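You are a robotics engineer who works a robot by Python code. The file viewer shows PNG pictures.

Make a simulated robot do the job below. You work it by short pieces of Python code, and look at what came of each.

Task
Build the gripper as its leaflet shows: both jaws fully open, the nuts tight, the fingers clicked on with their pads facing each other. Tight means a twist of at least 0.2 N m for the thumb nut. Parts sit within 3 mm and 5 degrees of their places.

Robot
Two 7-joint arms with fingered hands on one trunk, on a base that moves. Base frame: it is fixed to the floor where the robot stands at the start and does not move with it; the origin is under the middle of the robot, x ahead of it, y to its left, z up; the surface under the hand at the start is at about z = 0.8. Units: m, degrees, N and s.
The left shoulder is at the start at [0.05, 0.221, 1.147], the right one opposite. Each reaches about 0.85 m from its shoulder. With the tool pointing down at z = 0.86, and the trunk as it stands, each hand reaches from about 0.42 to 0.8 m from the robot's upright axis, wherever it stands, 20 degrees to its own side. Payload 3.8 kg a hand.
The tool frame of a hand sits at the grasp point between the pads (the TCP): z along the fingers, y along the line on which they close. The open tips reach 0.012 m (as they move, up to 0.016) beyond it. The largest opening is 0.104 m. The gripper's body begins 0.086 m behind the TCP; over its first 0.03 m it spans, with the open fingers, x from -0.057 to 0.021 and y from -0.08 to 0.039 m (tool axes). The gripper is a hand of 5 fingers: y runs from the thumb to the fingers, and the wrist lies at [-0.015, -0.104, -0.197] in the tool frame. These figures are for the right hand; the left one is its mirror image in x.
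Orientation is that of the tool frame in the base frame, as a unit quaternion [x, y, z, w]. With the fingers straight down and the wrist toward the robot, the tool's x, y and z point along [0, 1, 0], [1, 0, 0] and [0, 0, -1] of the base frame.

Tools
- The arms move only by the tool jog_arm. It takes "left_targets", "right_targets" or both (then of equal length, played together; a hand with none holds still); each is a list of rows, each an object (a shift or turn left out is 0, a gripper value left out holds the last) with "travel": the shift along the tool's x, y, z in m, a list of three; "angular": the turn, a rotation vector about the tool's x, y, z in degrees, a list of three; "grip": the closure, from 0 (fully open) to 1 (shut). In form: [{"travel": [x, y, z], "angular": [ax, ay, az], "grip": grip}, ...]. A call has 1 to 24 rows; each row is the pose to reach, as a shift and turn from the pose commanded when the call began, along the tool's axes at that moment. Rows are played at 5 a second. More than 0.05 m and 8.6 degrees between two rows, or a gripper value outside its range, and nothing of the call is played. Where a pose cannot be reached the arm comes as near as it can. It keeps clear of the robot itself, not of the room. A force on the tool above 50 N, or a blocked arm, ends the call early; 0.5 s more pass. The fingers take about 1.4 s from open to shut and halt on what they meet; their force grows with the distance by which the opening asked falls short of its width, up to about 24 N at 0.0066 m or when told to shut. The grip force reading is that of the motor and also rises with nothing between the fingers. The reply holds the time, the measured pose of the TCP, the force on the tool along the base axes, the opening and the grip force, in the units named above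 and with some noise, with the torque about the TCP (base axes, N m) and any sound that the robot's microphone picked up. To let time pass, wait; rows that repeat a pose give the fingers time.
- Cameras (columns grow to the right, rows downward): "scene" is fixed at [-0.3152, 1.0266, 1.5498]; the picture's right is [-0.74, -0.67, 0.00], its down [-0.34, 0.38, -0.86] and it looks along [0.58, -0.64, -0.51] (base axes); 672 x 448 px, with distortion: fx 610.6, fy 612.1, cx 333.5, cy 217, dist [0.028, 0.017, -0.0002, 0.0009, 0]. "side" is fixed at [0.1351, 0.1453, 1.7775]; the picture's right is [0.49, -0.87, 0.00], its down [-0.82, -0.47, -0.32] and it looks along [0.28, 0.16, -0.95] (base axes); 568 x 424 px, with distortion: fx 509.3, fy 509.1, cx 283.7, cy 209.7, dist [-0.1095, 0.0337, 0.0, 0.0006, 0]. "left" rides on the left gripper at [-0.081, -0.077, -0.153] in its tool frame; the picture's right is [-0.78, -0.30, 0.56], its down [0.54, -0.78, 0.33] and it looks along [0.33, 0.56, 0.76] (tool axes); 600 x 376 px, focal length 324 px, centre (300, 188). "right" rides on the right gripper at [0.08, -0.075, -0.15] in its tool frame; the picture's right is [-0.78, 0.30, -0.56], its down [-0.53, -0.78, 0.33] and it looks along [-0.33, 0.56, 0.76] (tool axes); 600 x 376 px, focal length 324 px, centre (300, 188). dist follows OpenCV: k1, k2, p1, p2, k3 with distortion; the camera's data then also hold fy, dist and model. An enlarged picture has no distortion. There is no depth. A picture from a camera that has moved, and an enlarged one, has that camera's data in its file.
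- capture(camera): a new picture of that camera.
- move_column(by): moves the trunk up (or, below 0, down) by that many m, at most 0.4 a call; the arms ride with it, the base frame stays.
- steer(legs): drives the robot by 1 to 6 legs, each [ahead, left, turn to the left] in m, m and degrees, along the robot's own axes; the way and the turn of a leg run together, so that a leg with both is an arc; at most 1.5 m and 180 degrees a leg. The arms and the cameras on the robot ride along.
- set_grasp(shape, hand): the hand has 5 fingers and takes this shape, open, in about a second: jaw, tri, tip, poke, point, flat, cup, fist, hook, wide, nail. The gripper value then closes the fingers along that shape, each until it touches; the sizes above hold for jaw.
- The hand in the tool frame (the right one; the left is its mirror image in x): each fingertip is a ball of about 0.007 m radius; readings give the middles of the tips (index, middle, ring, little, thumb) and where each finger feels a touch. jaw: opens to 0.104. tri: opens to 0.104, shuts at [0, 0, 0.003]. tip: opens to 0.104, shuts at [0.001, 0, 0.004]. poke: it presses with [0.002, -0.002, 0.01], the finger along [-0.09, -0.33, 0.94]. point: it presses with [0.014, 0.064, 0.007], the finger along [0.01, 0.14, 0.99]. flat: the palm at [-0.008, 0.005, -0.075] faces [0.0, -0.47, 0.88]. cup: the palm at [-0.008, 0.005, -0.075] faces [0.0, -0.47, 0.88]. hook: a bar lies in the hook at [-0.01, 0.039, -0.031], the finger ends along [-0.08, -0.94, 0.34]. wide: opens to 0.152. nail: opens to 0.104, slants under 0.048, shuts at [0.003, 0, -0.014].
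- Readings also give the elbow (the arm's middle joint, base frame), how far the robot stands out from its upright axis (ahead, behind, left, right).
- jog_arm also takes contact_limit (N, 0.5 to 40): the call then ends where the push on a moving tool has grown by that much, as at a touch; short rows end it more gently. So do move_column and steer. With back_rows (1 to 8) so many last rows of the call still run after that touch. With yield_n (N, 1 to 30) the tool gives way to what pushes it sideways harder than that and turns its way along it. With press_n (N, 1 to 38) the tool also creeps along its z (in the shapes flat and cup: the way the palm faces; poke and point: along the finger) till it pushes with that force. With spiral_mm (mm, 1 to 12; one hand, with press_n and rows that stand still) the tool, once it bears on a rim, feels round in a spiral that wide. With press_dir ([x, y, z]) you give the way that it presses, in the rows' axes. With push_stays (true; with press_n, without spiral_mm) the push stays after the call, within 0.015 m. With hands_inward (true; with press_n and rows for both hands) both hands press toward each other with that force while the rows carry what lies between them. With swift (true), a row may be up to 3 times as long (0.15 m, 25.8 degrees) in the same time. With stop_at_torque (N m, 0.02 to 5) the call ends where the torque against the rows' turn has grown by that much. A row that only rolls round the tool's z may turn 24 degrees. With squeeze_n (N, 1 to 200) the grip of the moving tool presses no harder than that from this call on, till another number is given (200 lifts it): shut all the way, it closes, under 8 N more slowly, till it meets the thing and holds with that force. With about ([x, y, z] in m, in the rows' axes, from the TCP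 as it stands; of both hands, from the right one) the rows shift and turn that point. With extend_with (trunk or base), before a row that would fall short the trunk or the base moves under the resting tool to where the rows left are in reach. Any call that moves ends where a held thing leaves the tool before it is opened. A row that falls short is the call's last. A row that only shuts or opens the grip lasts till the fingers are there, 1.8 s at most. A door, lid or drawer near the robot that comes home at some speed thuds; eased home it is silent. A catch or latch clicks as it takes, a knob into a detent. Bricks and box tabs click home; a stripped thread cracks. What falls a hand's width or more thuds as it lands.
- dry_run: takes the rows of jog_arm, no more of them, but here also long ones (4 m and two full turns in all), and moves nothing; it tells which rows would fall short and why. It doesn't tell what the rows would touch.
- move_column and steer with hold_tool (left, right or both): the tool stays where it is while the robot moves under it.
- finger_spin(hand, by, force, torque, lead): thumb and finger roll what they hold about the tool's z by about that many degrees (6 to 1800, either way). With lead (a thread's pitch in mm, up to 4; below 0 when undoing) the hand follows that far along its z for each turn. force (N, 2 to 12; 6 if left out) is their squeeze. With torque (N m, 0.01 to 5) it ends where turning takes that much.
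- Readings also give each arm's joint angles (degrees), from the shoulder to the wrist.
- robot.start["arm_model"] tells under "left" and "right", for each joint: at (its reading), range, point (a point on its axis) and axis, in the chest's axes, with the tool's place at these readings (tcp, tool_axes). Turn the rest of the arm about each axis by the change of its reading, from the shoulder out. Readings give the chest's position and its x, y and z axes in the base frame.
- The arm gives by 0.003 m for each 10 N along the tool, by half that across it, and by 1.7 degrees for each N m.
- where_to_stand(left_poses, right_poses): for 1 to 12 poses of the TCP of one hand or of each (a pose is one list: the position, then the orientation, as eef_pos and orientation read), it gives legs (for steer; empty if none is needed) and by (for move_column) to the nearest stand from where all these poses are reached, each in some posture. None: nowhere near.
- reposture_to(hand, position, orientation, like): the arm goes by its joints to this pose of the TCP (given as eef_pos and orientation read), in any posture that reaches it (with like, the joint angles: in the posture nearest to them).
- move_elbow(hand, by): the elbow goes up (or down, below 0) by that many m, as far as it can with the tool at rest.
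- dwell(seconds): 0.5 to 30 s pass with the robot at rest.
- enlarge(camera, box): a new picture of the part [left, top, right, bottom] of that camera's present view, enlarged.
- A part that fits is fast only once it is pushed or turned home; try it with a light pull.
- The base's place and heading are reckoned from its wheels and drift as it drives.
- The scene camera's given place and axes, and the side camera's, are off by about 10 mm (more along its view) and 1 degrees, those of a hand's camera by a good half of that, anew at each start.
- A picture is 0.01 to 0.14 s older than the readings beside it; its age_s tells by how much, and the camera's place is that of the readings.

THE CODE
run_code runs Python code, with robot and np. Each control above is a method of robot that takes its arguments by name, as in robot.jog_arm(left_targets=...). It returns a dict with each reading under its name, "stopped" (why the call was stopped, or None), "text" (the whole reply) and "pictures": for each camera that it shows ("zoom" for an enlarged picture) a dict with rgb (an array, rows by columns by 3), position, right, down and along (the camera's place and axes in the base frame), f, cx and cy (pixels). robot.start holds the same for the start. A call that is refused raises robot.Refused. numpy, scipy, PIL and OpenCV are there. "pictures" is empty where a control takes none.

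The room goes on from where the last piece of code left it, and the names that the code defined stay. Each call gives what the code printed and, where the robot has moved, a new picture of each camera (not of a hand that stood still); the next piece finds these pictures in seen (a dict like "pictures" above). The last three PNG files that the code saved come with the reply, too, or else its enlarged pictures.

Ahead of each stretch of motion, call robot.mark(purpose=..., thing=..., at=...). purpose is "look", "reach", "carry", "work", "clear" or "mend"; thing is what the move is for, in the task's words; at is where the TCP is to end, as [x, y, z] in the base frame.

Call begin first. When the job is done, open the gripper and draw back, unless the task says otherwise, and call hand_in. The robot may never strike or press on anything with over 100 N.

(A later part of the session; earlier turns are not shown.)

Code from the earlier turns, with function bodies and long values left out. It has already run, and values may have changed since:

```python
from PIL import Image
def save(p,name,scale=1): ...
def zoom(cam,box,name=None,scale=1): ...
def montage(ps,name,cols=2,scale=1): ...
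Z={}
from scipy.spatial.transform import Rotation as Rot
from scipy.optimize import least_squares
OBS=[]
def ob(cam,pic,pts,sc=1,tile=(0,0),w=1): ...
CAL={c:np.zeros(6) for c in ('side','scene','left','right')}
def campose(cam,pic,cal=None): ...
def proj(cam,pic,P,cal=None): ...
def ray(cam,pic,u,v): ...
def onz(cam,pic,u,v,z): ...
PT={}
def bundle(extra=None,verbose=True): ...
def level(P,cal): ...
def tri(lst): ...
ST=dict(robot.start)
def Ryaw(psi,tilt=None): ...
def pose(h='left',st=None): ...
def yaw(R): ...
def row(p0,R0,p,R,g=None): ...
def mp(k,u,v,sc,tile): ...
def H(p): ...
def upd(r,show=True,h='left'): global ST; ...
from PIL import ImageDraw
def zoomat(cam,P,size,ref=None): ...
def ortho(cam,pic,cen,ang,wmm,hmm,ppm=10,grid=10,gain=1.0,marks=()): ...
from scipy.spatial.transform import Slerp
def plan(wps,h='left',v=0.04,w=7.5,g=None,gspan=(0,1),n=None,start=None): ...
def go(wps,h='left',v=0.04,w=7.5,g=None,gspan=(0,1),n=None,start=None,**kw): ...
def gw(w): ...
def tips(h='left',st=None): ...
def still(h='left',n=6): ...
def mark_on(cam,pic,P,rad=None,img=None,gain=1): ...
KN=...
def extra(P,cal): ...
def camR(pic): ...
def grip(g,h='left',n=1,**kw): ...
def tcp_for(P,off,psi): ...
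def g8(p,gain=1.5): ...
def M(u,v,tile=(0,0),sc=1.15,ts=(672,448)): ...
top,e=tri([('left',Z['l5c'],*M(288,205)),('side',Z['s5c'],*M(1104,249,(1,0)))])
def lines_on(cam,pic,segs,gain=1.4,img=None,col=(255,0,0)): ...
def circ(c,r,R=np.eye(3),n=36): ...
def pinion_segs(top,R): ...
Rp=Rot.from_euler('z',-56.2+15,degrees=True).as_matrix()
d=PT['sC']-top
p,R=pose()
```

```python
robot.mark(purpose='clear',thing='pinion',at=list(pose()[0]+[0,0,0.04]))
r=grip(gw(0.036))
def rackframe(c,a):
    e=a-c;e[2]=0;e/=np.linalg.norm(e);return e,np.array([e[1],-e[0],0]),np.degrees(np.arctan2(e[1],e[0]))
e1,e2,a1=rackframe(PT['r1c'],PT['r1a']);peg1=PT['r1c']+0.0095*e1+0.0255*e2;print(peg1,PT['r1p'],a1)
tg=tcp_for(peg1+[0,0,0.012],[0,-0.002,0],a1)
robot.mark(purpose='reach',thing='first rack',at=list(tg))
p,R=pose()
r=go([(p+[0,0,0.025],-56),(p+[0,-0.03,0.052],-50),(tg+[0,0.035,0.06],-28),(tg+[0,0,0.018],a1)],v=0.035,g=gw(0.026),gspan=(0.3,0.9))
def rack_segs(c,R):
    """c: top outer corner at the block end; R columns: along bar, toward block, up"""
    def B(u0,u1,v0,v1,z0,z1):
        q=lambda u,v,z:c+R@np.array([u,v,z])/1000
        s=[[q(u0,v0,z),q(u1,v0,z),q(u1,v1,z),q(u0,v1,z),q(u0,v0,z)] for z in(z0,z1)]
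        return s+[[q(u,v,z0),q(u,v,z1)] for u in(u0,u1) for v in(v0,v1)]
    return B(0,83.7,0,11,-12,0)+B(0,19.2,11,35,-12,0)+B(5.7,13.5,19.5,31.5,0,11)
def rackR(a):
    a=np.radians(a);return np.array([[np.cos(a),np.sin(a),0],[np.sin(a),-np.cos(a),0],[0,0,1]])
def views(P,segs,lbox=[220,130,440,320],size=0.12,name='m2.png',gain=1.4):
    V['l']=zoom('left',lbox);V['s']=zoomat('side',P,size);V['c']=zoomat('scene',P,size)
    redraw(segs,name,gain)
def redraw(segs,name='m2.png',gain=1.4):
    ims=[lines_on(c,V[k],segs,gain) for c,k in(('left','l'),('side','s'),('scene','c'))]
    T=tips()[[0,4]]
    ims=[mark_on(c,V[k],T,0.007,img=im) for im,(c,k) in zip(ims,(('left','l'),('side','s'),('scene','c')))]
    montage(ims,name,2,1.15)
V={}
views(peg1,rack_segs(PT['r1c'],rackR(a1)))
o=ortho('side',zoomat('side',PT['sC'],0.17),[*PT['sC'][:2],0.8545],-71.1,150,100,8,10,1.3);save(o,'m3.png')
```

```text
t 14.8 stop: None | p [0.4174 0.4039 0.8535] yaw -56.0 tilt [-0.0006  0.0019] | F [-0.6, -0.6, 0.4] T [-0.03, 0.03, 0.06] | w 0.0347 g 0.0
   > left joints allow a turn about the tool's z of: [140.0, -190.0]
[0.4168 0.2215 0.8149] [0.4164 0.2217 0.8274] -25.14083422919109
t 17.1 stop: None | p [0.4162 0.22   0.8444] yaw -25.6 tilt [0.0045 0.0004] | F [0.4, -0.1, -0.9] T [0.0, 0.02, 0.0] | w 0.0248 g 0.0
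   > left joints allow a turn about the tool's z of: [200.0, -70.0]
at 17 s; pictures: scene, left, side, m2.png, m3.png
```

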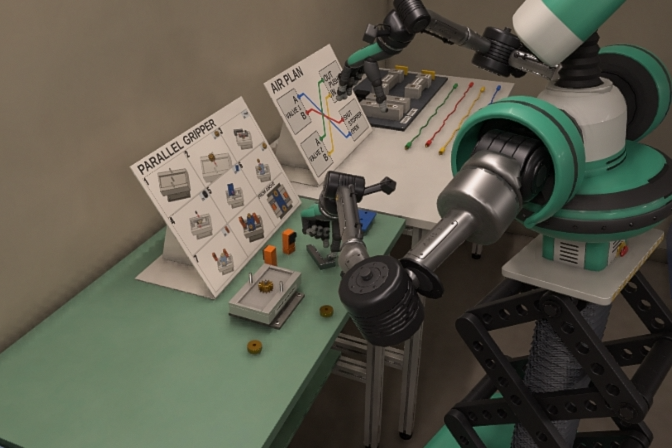

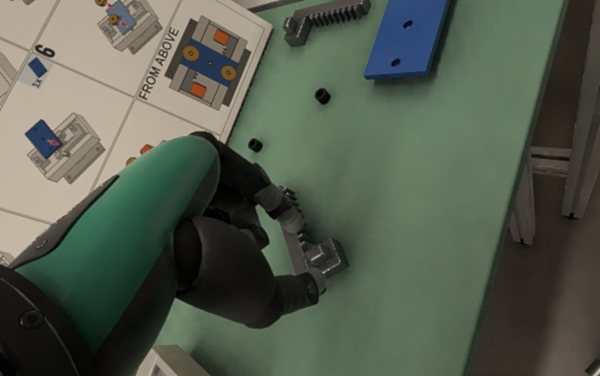

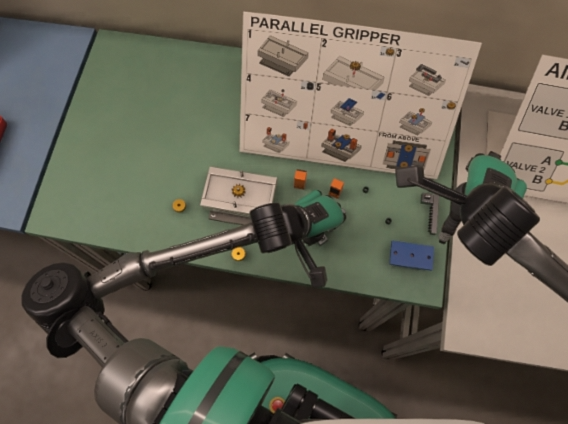

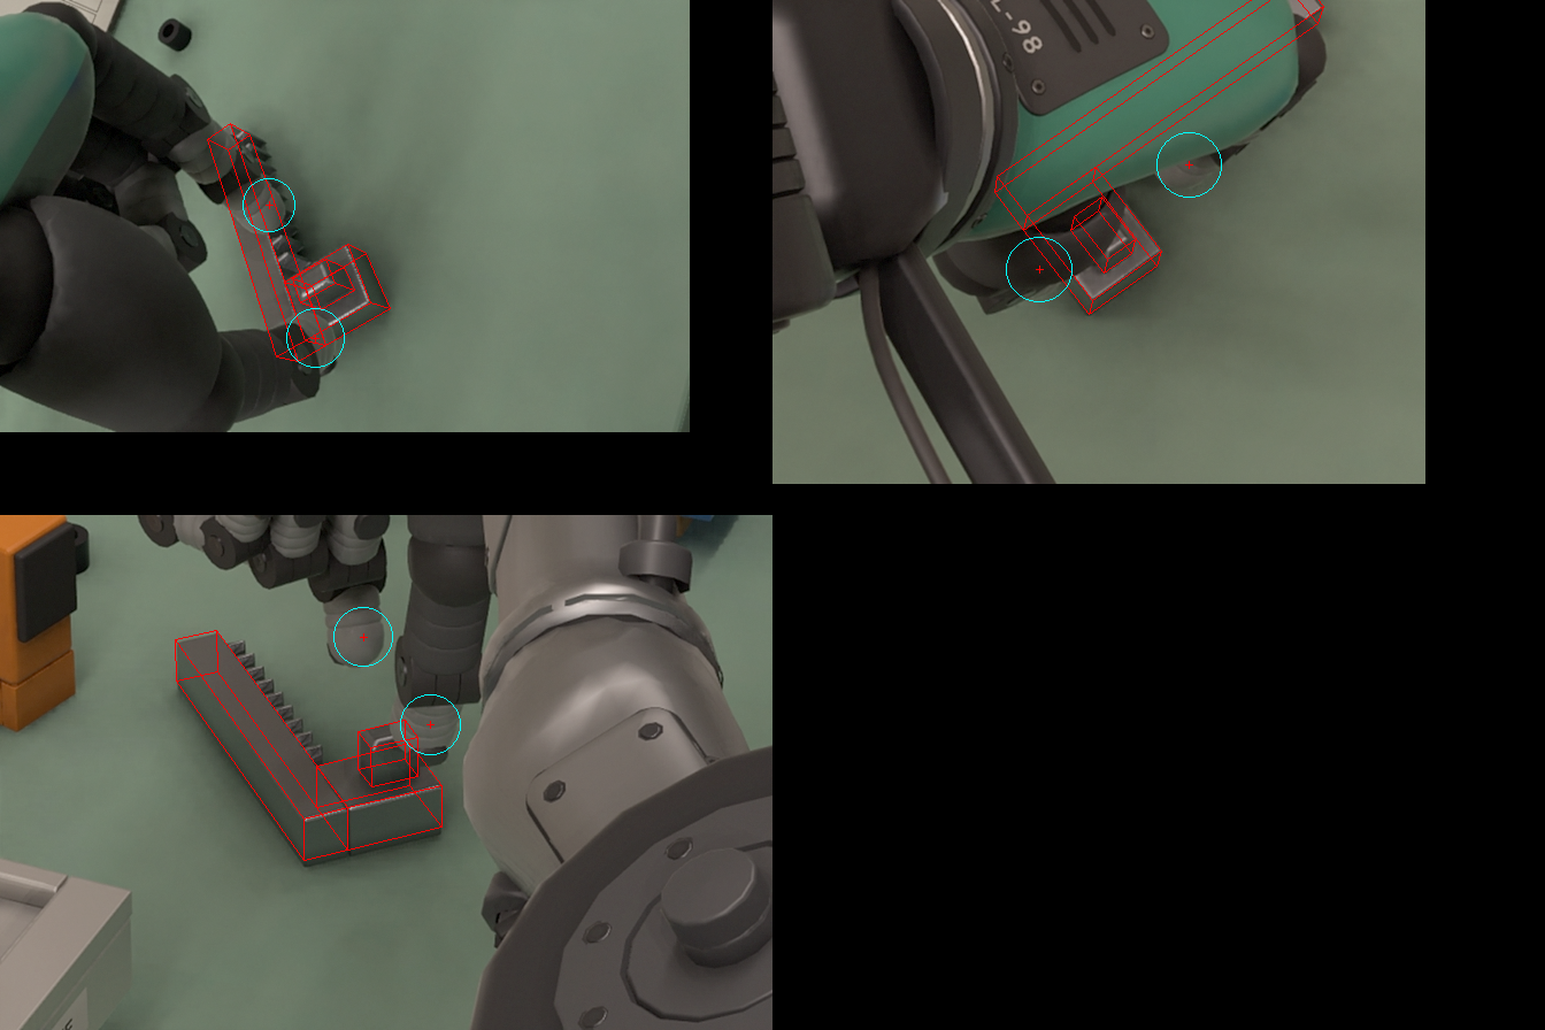

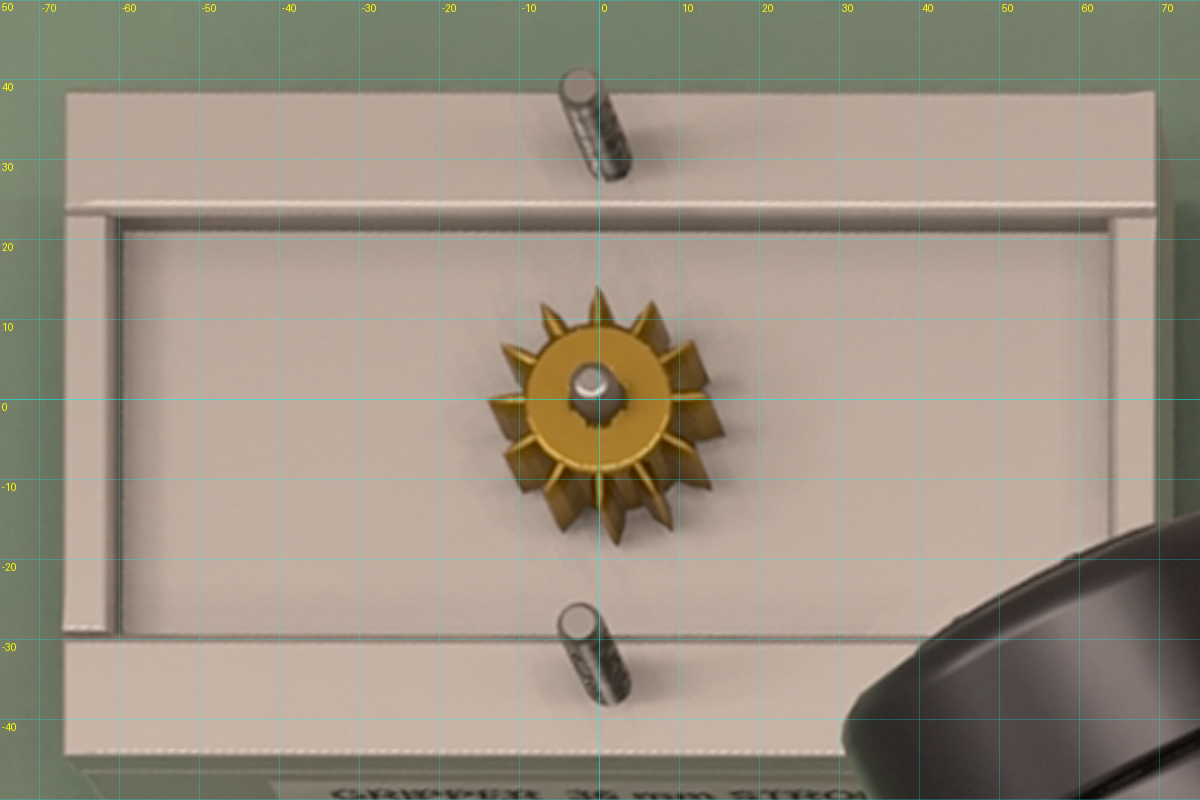

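```python
p,R=pose()
ix,e=tri([('left',V['l'],*M(261,207)),('scene',V['c'],*M(355,638,(0,1))),('side',V['s'],*M(1186,166,(1,0)))]);print(R.T@(ix-p),e,ST['left_fingertips'][0])
print('peg in tool',R.T@(peg1-p))
V['l']=zoom('left',[265,195,365,305]);save(mark_on('left',V['l'],tips()[[0,4]],0.007,img=lines_on('left',V['l'],rack_segs(PT['r1c'],rackR(a1)))),'m2.png',2)
```

```text
[0.0012 0.0198 0.0031] [np.float64(0.98), np.float64(0.83), np.float64(1.54)] [-0.0004, 0.02, 0.0039]
peg in tool [ 0.0016 -0.0002  0.0295]
at 17 s; pictures: m2.png
```

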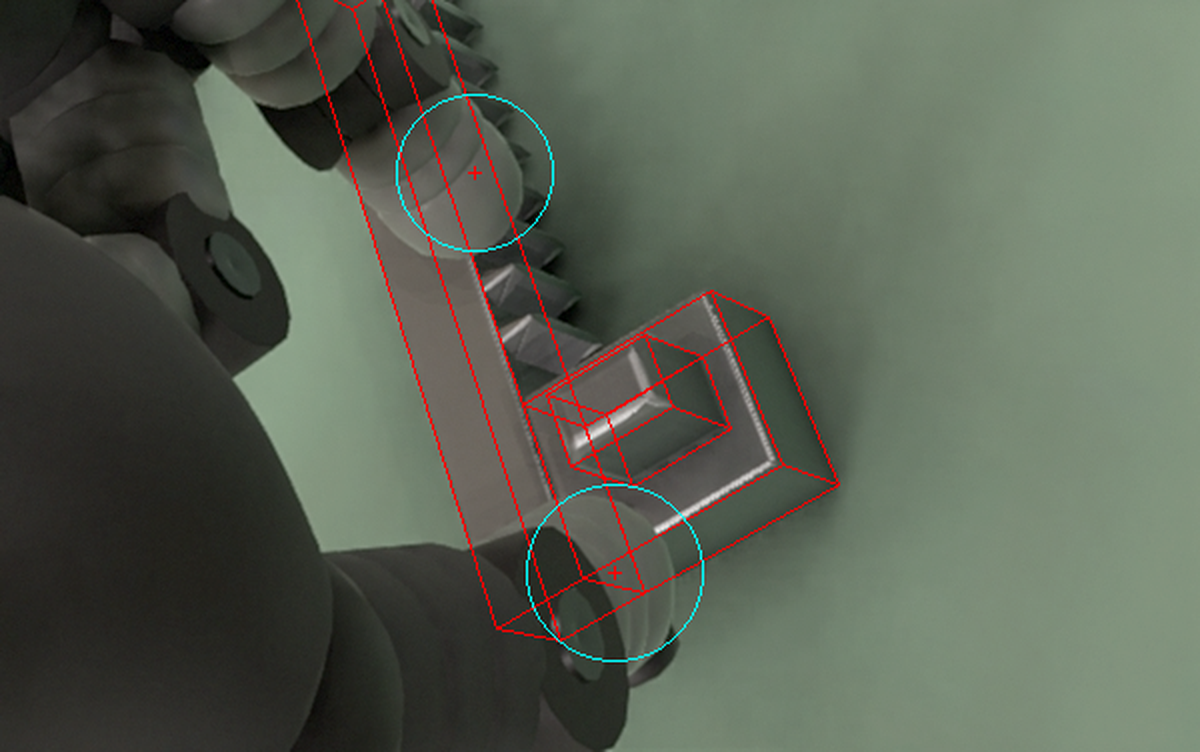

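```python
p,R=pose()
tg=p+R@np.array([0.0005,0.0008,0]);tg[2]=0.8262
r=go([(tg,a1)],v=0.005,contact_limit=3)
r=grip(1.0,squeeze_n=20)
print(r['left_fingertips'])
views(peg1,rack_segs(PT['r1c'],rackR(a1)),lbox=[250,160,380,300])
```

```text
t 18.7 stop: None | p [0.4189 0.2212 0.8261] yaw -25.1 tilt [0.0034 0.0021] | F [0.7, -0.6, -0.2] T [0.01, -0.01, -0.01] | w 0.0248 g 0.1
   > left joints allow a turn about the tool's z of: [200.0, -70.0]
t 20.4 stop: None | p [0.419  0.2215 0.8261] yaw -25.0 tilt [ 0.0028 -0.0006] | F [-0.2, 0.3, 0.3] T [-0.03, -0.08, 0.06] | w 0.0033 g 20.3
   > left_touch: [[-0.0025, 0.0049, 0.0062], -, -, -, [-0.0001, -0.0046, 0.0021]]
   > left joints allow a turn about the tool's z of: [200.0, -70.0]
[[-0.0021, 0.0074, 0.0041], [0.0091, -0.0035, -0.0545], [0.0251, -0.0072, -0.0614], [0.0355, -0.0081, -0.0676], [0.0009, -0.0093, 0.0031]]
at 20 s; pictures: scene, left, side, m2.png
```

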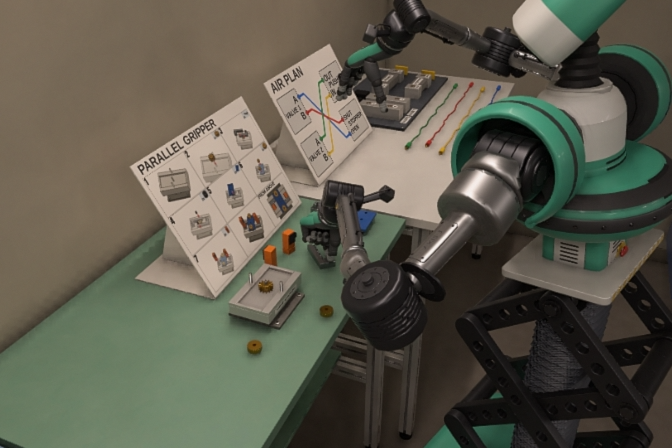

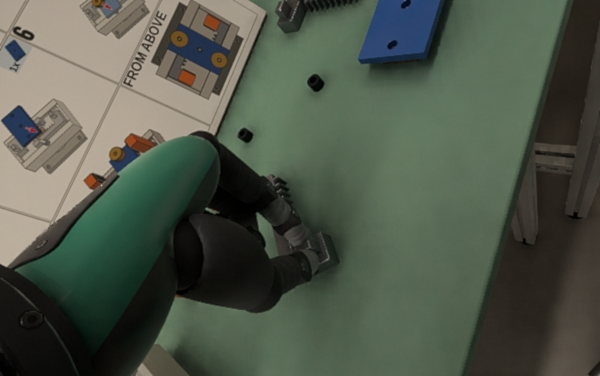

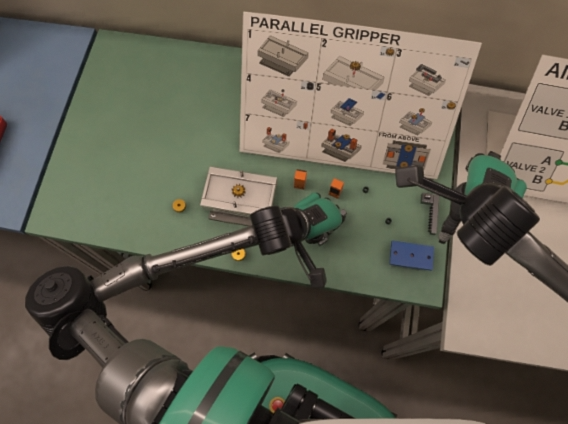

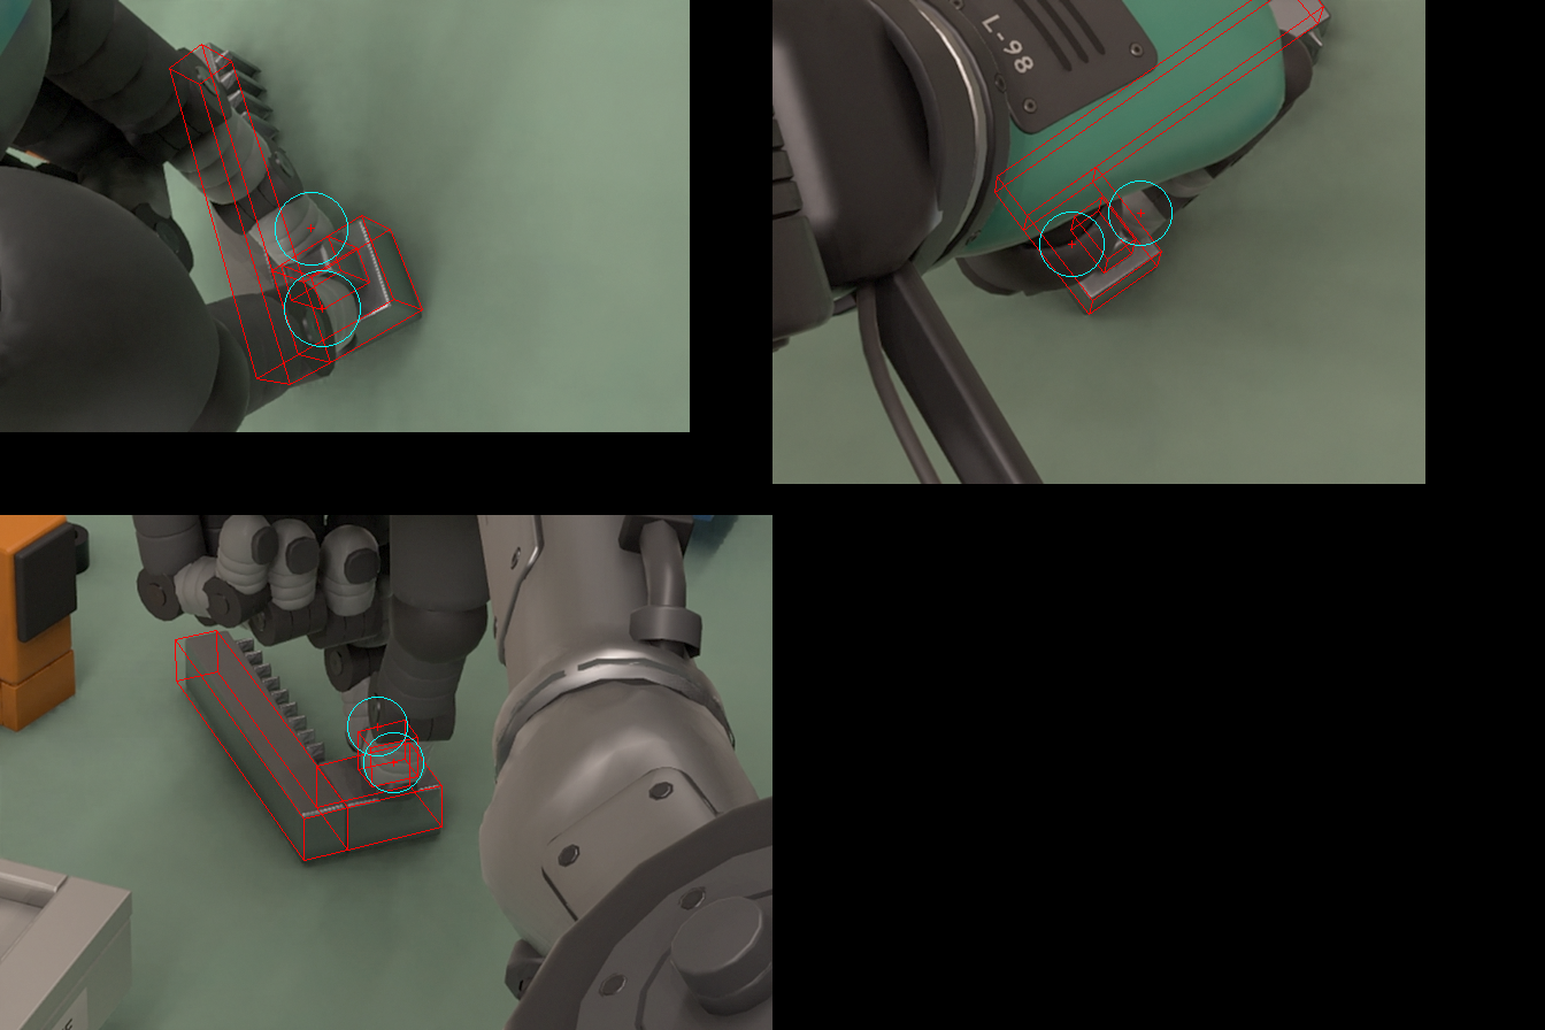

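```python
p,R=pose();pg,Rg=p.copy(),R.copy()
Hc=np.array([*((PT['sF']+PT['sN'])/2)[:2],0]);ev=PT['sF']-PT['sN'];ev[2]=0;ev/=np.linalg.norm(ev);eu=np.array([ev[1],-ev[0],0]);AU=np.degrees(np.arctan2(eu[1],eu[0]));print(AU)
def HW(u,v,z): return Hc+eu*u/1000+ev*v/1000+[0,0,z]
def H(p): return np.array([(p-Hc)@eu,(p-Hc)@ev,p[2]])*1000
robot.mark(purpose='carry',thing='first rack',at=list(HW(-52.3,0,0.866)))
r=go([(p+[0,0,0.025],R)],v=0.008)
p,R=pose()
def carried(c,Rr,pg,Rg):
    p,R=pose();D=R@Rg.T;return p+D@(c-pg),D@Rr
c,Rr=carried(PT['r1c'],rackR(a1),pg,Rg)
views(c+Rr@[0.04,0.015,0],rack_segs(c,Rr),lbox=[250,160,380,300],size=0.14)
```

```text
-71.31544394481547
t 21.8 stop: None | p [0.4191 0.2217 0.8514] yaw -25.0 tilt [-0.004  -0.0049] | F [0.5, 0.4, -0.7] T [-0.03, 0.01, 0.03] | w 0.0029 g 19.9
   > left_touch: [[-0.0017, 0.0045, 0.0041], -, -, -, [0.0, -0.0051, 0.0034]]
   > left joints allow a turn about the tool's z of: [200.0, -70.0]
at 22 s; pictures: scene, left, side, m2.png
```

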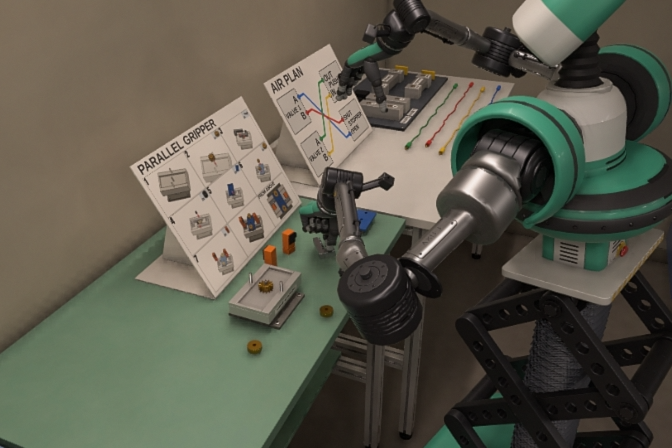

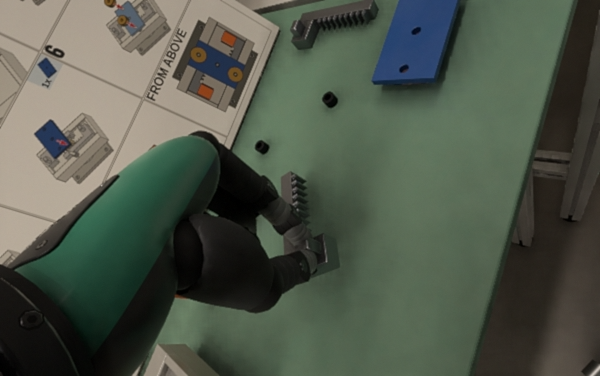

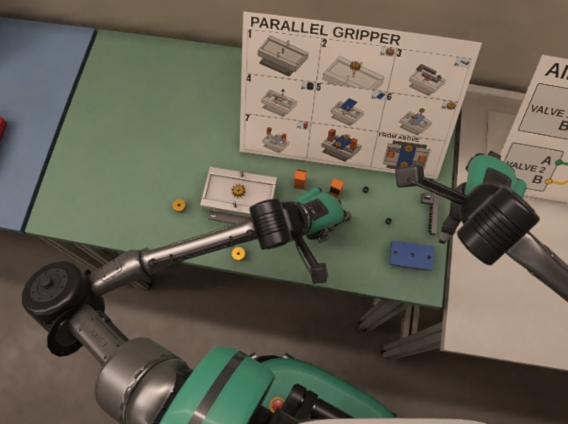

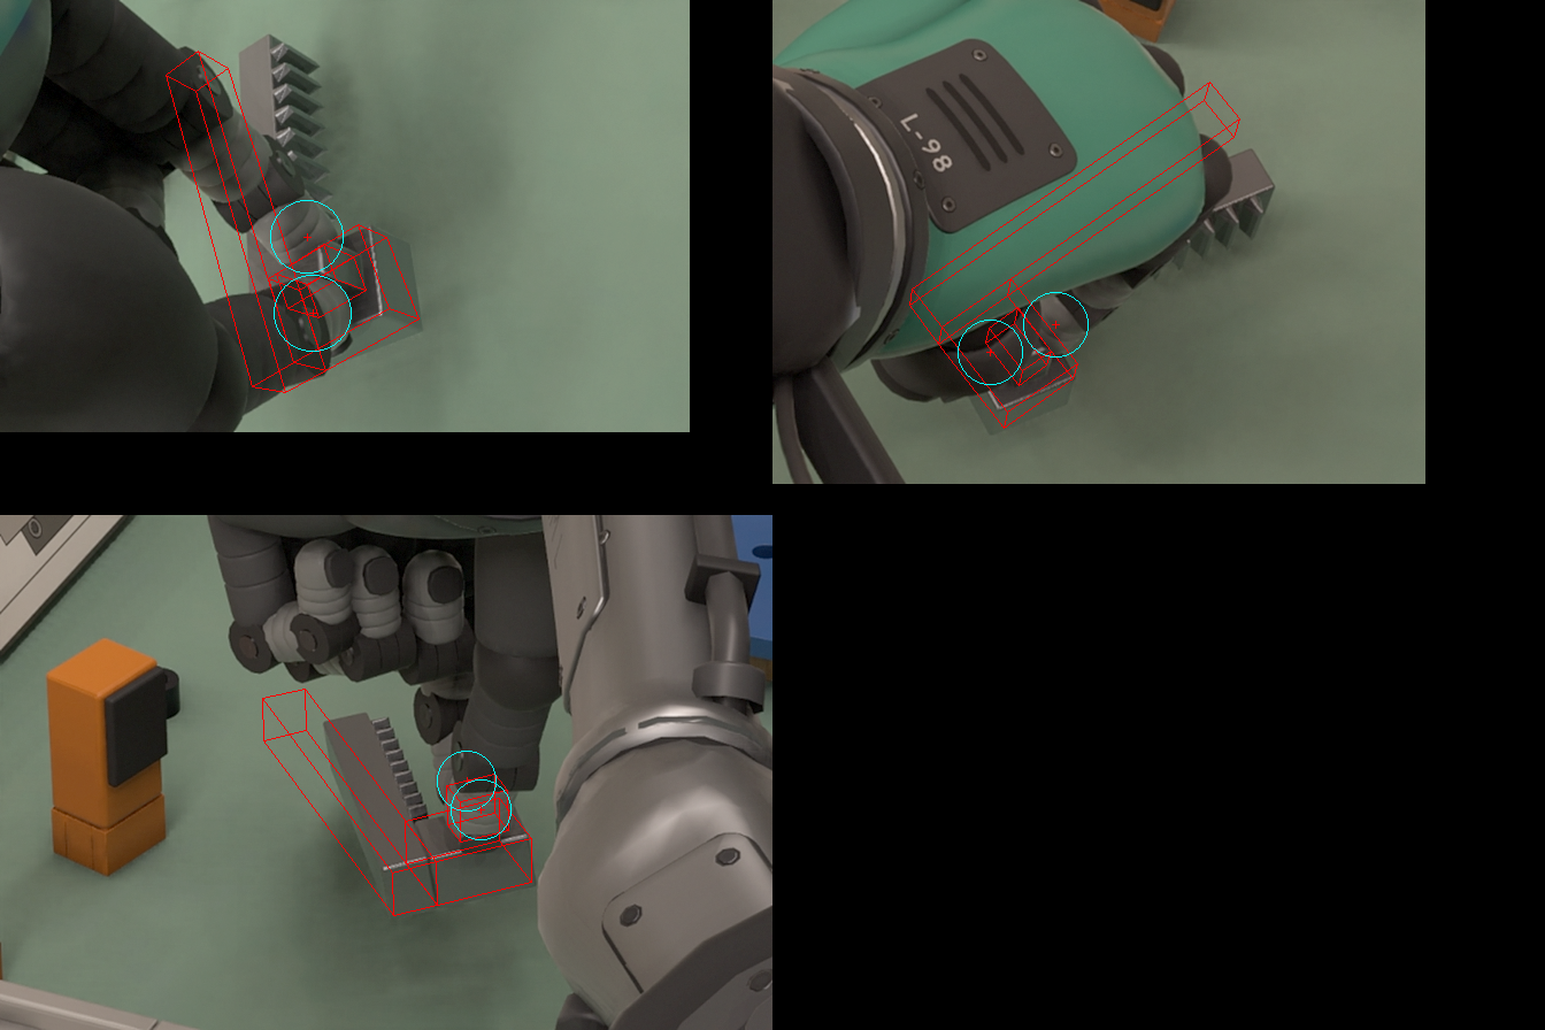

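```python
RK=dict(a=(83.7,0,0),b=(83.5,10.8,0),c=(0,0,0),d=(0,34.7,0),e=(19,34.7,0),dB=(0,35,-13.5),eB=(19.2,35,-13.5),cB=(0,0,-13.5),bB=(83.7,11,-13.5),aB=(83.7,0,-13.5))
TILE=dict(l=(0,0),s=(1,0),c=(0,1));CN=dict(l='left',s='side',c='scene',r='right')
def fitpose(obs,model,c0,R0,verbose=True):
    def res(x):
        Rr=Rot.from_rotvec(x[3:]).as_matrix()@R0;r=[]
        for k,n,u,v in obs:
            P=c0+x[:3]+Rr@np.array(model[n])/1000;pic=V[k]
            r+=list((proj(CN[k],pic,P)-M(u,v,TILE[k]))/pic['f']*np.linalg.norm(P-pic['position'])*1000)
        return np.array(r+list(x[3:]*0.5))
    s=least_squares(res,np.zeros(6),loss='soft_l1',f_scale=0.5,x_scale=0.001)
    if verbose: print('res',np.round(s.fun[:-3],1))
    return c0+s.x[:3],Rot.from_rotvec(s.x[3:]).as_matrix()@R0
def rdesc(c,Rr): print('corner',c,'yaw %.1f pitch(tip up) %.1f roll(block up) %.1f'%(np.degrees(np.arctan2(Rr[1,0],Rr[0,0])),np.degrees(np.arcsin(Rr[2,0])),np.degrees(np.arcsin(Rr[2,1]))))
def rack_segs(c,R):
    def B(u0,u1,v0,v1,z0,z1):
        q=lambda u,v,z:c+R@np.array([u,v,z])/1000
        s=[[q(u0,v0,z),q(u1,v0,z),q(u1,v1,z),q(u0,v1,z),q(u0,v0,z)] for z in(z0,z1)]
        return s+[[q(u,v,z0),q(u,v,z1)] for u in(u0,u1) for v in(v0,v1)]
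    return B(0,83.7,0,11,-13.5,0)+B(0,19.2,11,35,-13.5,0)+B(5.7,13.5,19.5,31.5,0,11)
c1,R1=fitpose([('l','a',239,50),('l','b',270,35),('l','e',372,229),('l','d',382,315),('s','a',1253,149),('s','b',1274,186),('s','d',997,407),('s','e',1073,376),('c','a',324,718),('c','b',365,713),('c','c',384,868),('c','d',527,836)],RK,c,Rr)
rdesc(c1,R1);p,R=pose();print('peg in tool',R.T@(c1+R1@[0.0095,0.0255,0.008]-p))
redraw(rack_segs(c1,R1))
print(ST['left_fingertips'])
```

```text
res [-0.1  0.5 -0.1 -0.2 -0.4  0.4 -0.4  0.9  0.5 -0.3  0.8  0.2  0.2  0.4  0.3  0.4 -0.5  0.7  0.  -0.2 -0.1 -0.1  0.5  0. ]
corner [0.4233 0.2475 0.8393] yaw -36.6 pitch(tip up) -7.4 roll(block up) 6.3
peg in tool [-0.001  -0.0015  0.0027]
[[-0.0021, 0.0074, 0.0041], [0.0087, -0.003, -0.0574], [0.0247, -0.0051, -0.0649], [0.037, -0.0058, -0.0718], [0.001, -0.0086, 0.0018]]
at 22 s; pictures: m2.png
```

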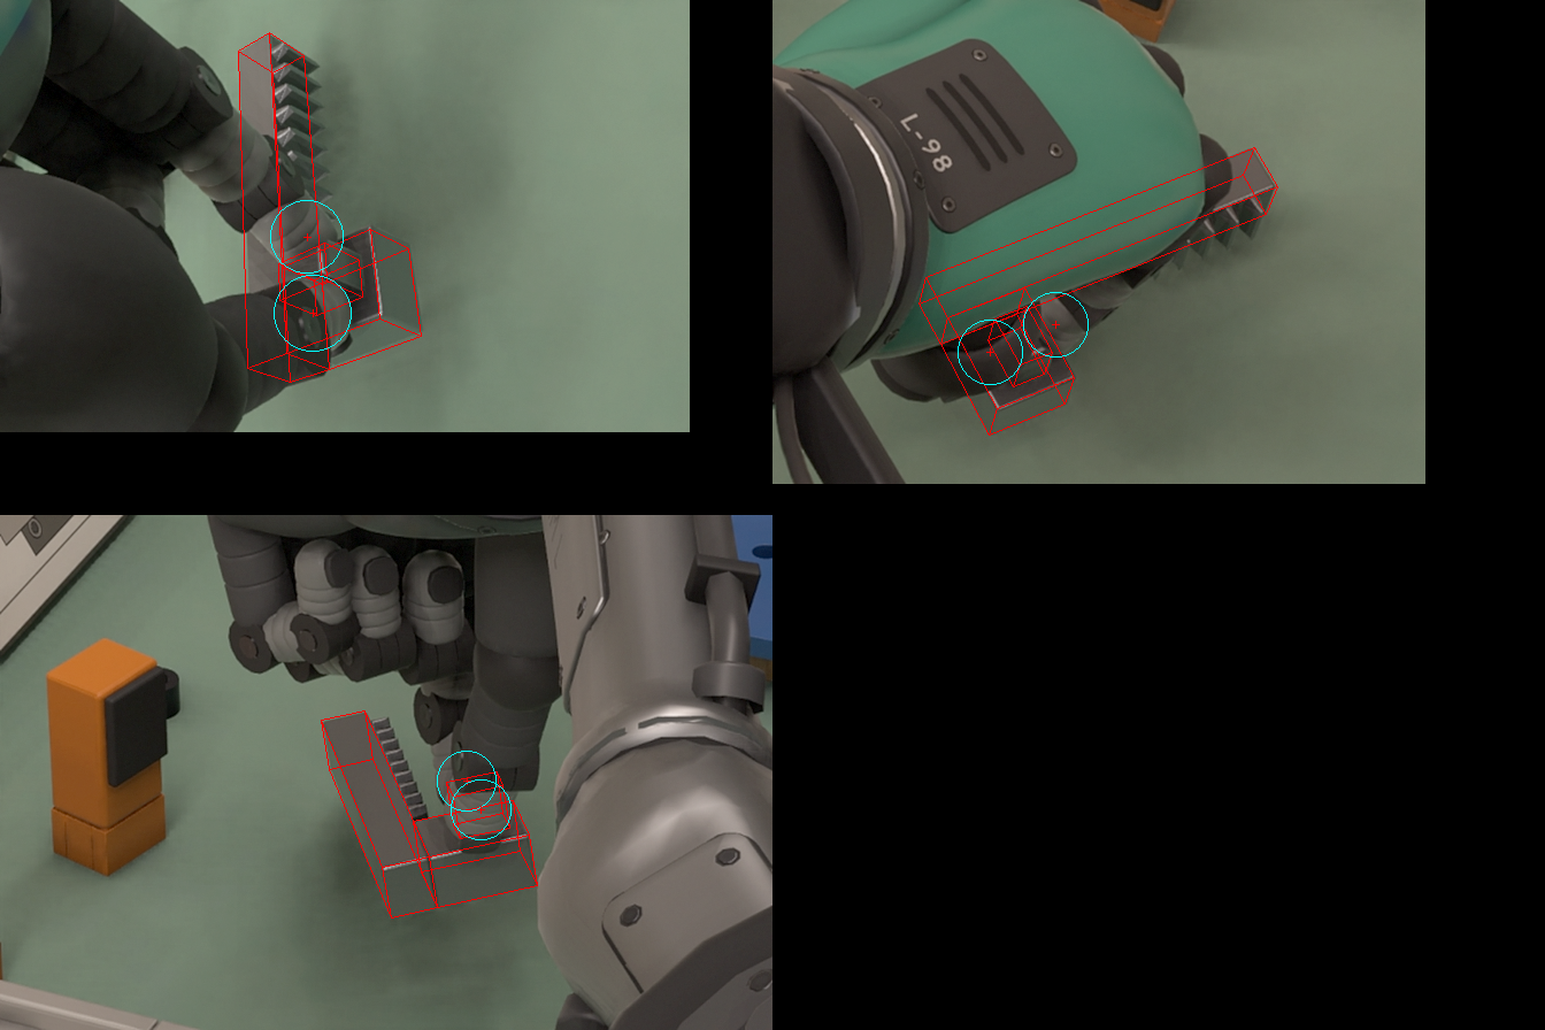

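```python
def tool_for(c_now,R_now,c_des,R_des):
    p,R=pose();D=R_des@R_now.T
    return c_des+D@(p-c_now),D@R
ZF=0.8410; print(PT['hFL'][2],PT['sF'][2])
cdes=HW(-61.3,25.4,0.875+0.0135);Rdes=rackR(AU)
pt,Rt=tool_for(c1,R1,cdes,Rdes);print(pt,yaw(Rt),Rt[:,2])
p,R=pose();pg,Rg=p.copy(),R.copy()
sl=Slerp([0,1],Rot.from_matrix([R,Rt]))
robot.mark(purpose='carry',thing='first rack',at=list(pt-[0,0,0.034]))
r=go([(p+[-0.003,0.012,0.045],sl(0.15).as_matrix()),(0.5*(p+pt)*[1,1,0]+[-0.005,0,0.92],sl(0.6).as_matrix()),(pt+[0,-0.015,0.012],sl(0.97).as_matrix()),(pt,Rt)],v=0.025)
c,Rr=carried(c1,R1,pg,Rg)
views(c+Rr@[0.04,0.015,-0.01],rack_segs(c,Rr),lbox=[225,150,405,310],size=0.14)
```

```text
0.8468062842362659 0.8698818567801957
[0.3983 0.4551 0.8995] -60.49408681183759 [ 0.1391 -0.0887 -0.9863]
t 25.0 stop: None | p [0.396  0.456  0.8994] yaw -60.3 tilt [ 0.1387 -0.0866] | F [-0.1, -0.6, -1.5] T [0.04, 0.04, 0.01] | w 0.0029 g 20.0
   > left_touch: [[-0.0017, 0.0047, 0.0044], -, -, -, [-0.0004, -0.0033, 0.0034]]
   > left joints allow a turn about the tool's z of: [120.0, -210.0]
at 25 s; pictures: scene, left, side, m2.png
```

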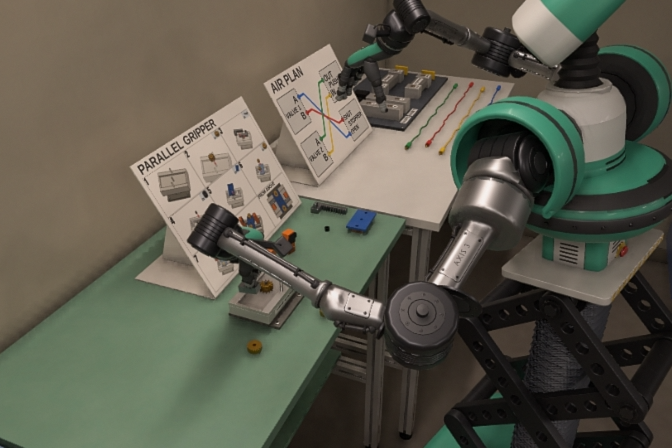

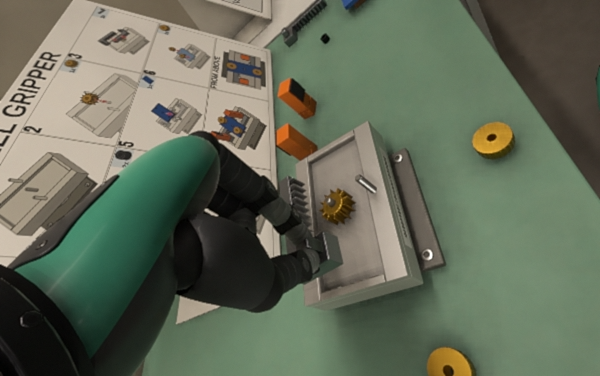

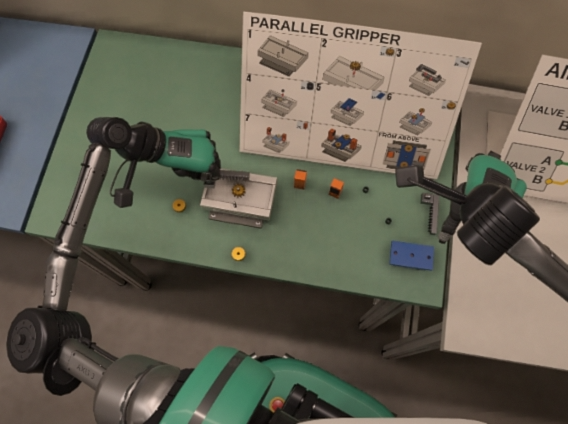

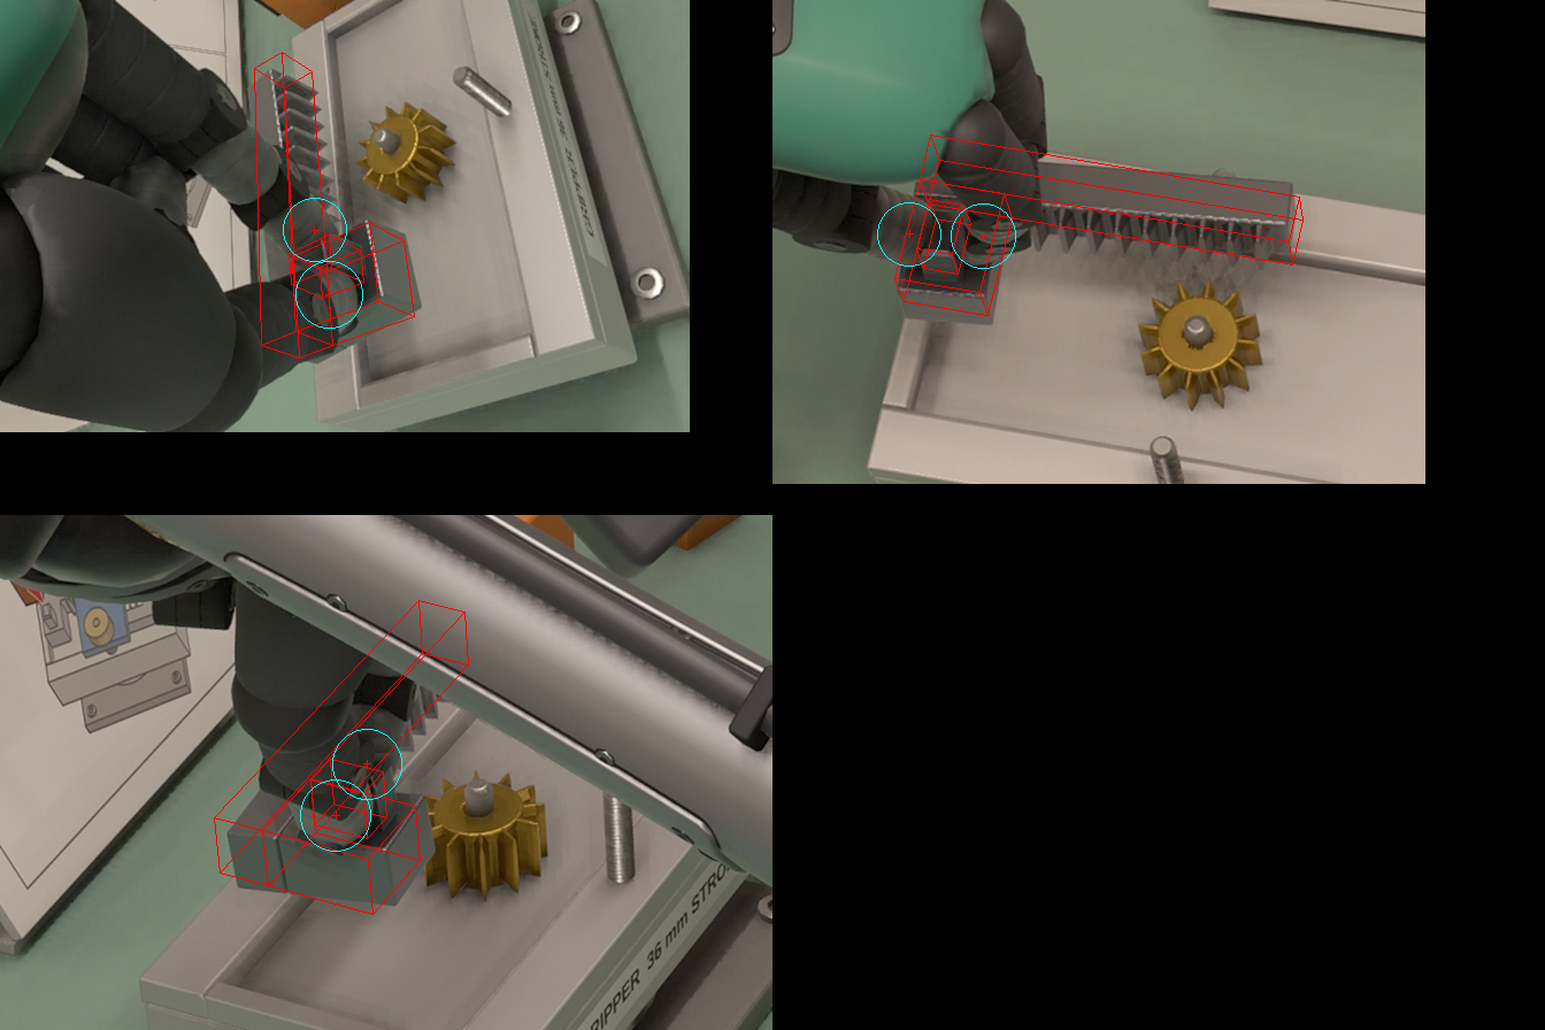

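```python
V['l']=zoom('left',[262,165,400,300]);V['s']=zoomat('side',HW(-25,10,0.88),0.115);V['c']=zoomat('scene',HW(-50,10,0.87),0.08)
montage([g8(V[k],1.7) for k in 'lsc'],'m2.png',2,1.15)
```

```text
at 25 s; pictures: m2.png
```

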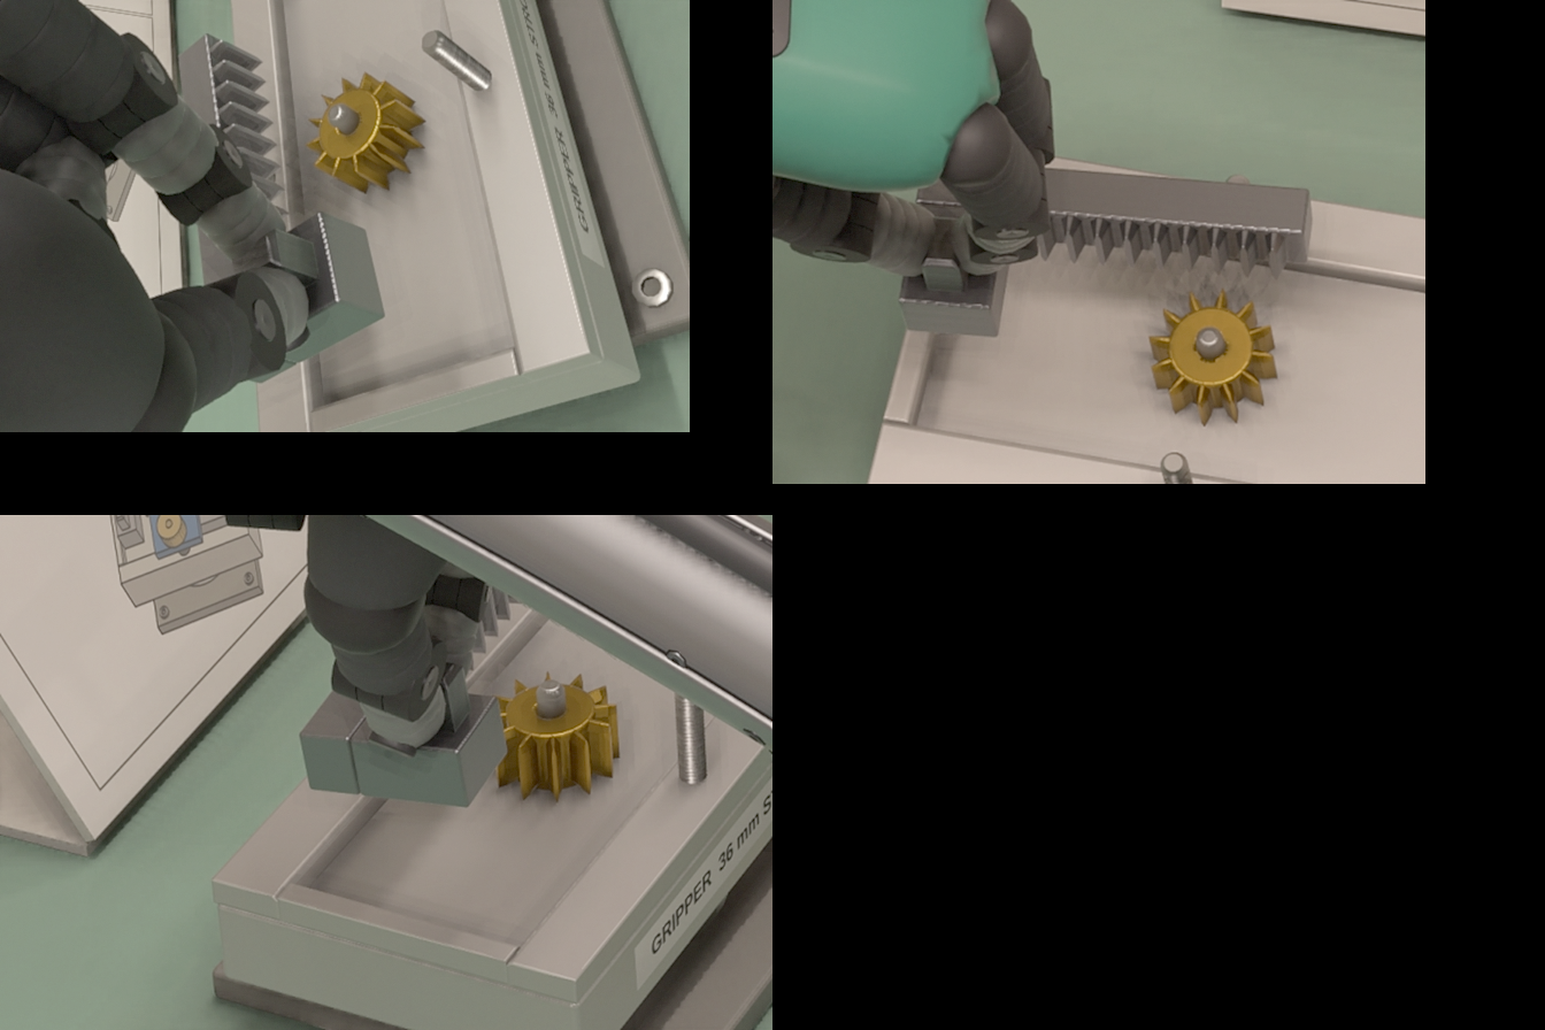

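```python
c2,R2=fitpose([('l','b',207,34),('l','e',320,212),('l','d',338,301),('l','eB',364,231),('l','dB',383,316),('s','a',1309,188),('s','b',1303,231),('s','d',901,300),('s','e',991,308),('s','dB',906,329),('s','eB',997,336),('c','c',301,734),('c','cB',309,789),('c','d',458,752),('c','dB',467,806),('c','e',499,697)],RK,c,Rr)
rdesc(c2,R2);p,R=pose();print('peg in tool',R.T@(c2+R2@[0.0095,0.0255,0.008]-p))
for n in ('c','cB','a','aB','bB','dB'): print(n,H(c2+R2@np.array(RK[n])/1000))
def box_h(u0,u1,v0,v1,z): return [HW(u0,v0,z),HW(u1,v0,z),HW(u1,v1,z),HW(u0,v1,z),HW(u0,v0,z)]
HS=[box_h(-62,62,-25.8,25.8,0.841),box_h(-69,69,-42,42,0.8468),circ(PT['sN'],0.002),circ(PT['sF'],0.002),circ(PT['sC'],0.002)]
redraw(rack_segs(c2,R2)+HS)
```

```text
res [ 0.5 -0.2  0.3 -0.8  0.1 -1.1  0.8 -0.8  0.8 -0.6  0.1 -0.4  0.2 -0.1 -0.3 -0.3 -0.5 -0.5  0.  -0.1 -0.3 -0.1 -0.7 -0.2 -0.3  0.1 -0.1 -0.1  0.1
  0.4 -0.8  0.4]
corner [0.4118 0.4748 0.8878] yaw -65.2 pitch(tip up) -1.6 roll(block up) 4.8
peg in tool [-0.0026 -0.0011  0.0014]
c [-65.2408  19.9492 887.7792]
cB [-65.4838  18.7879 874.3315]
a [ 17.9601  28.7904 885.5118]
aB [ 17.717   27.629  872.0641]
bB [ 18.9001  16.7316 872.9838]
dB [-61.7196 -15.8858 877.2579]
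at 25 s; pictures: m2.png
```

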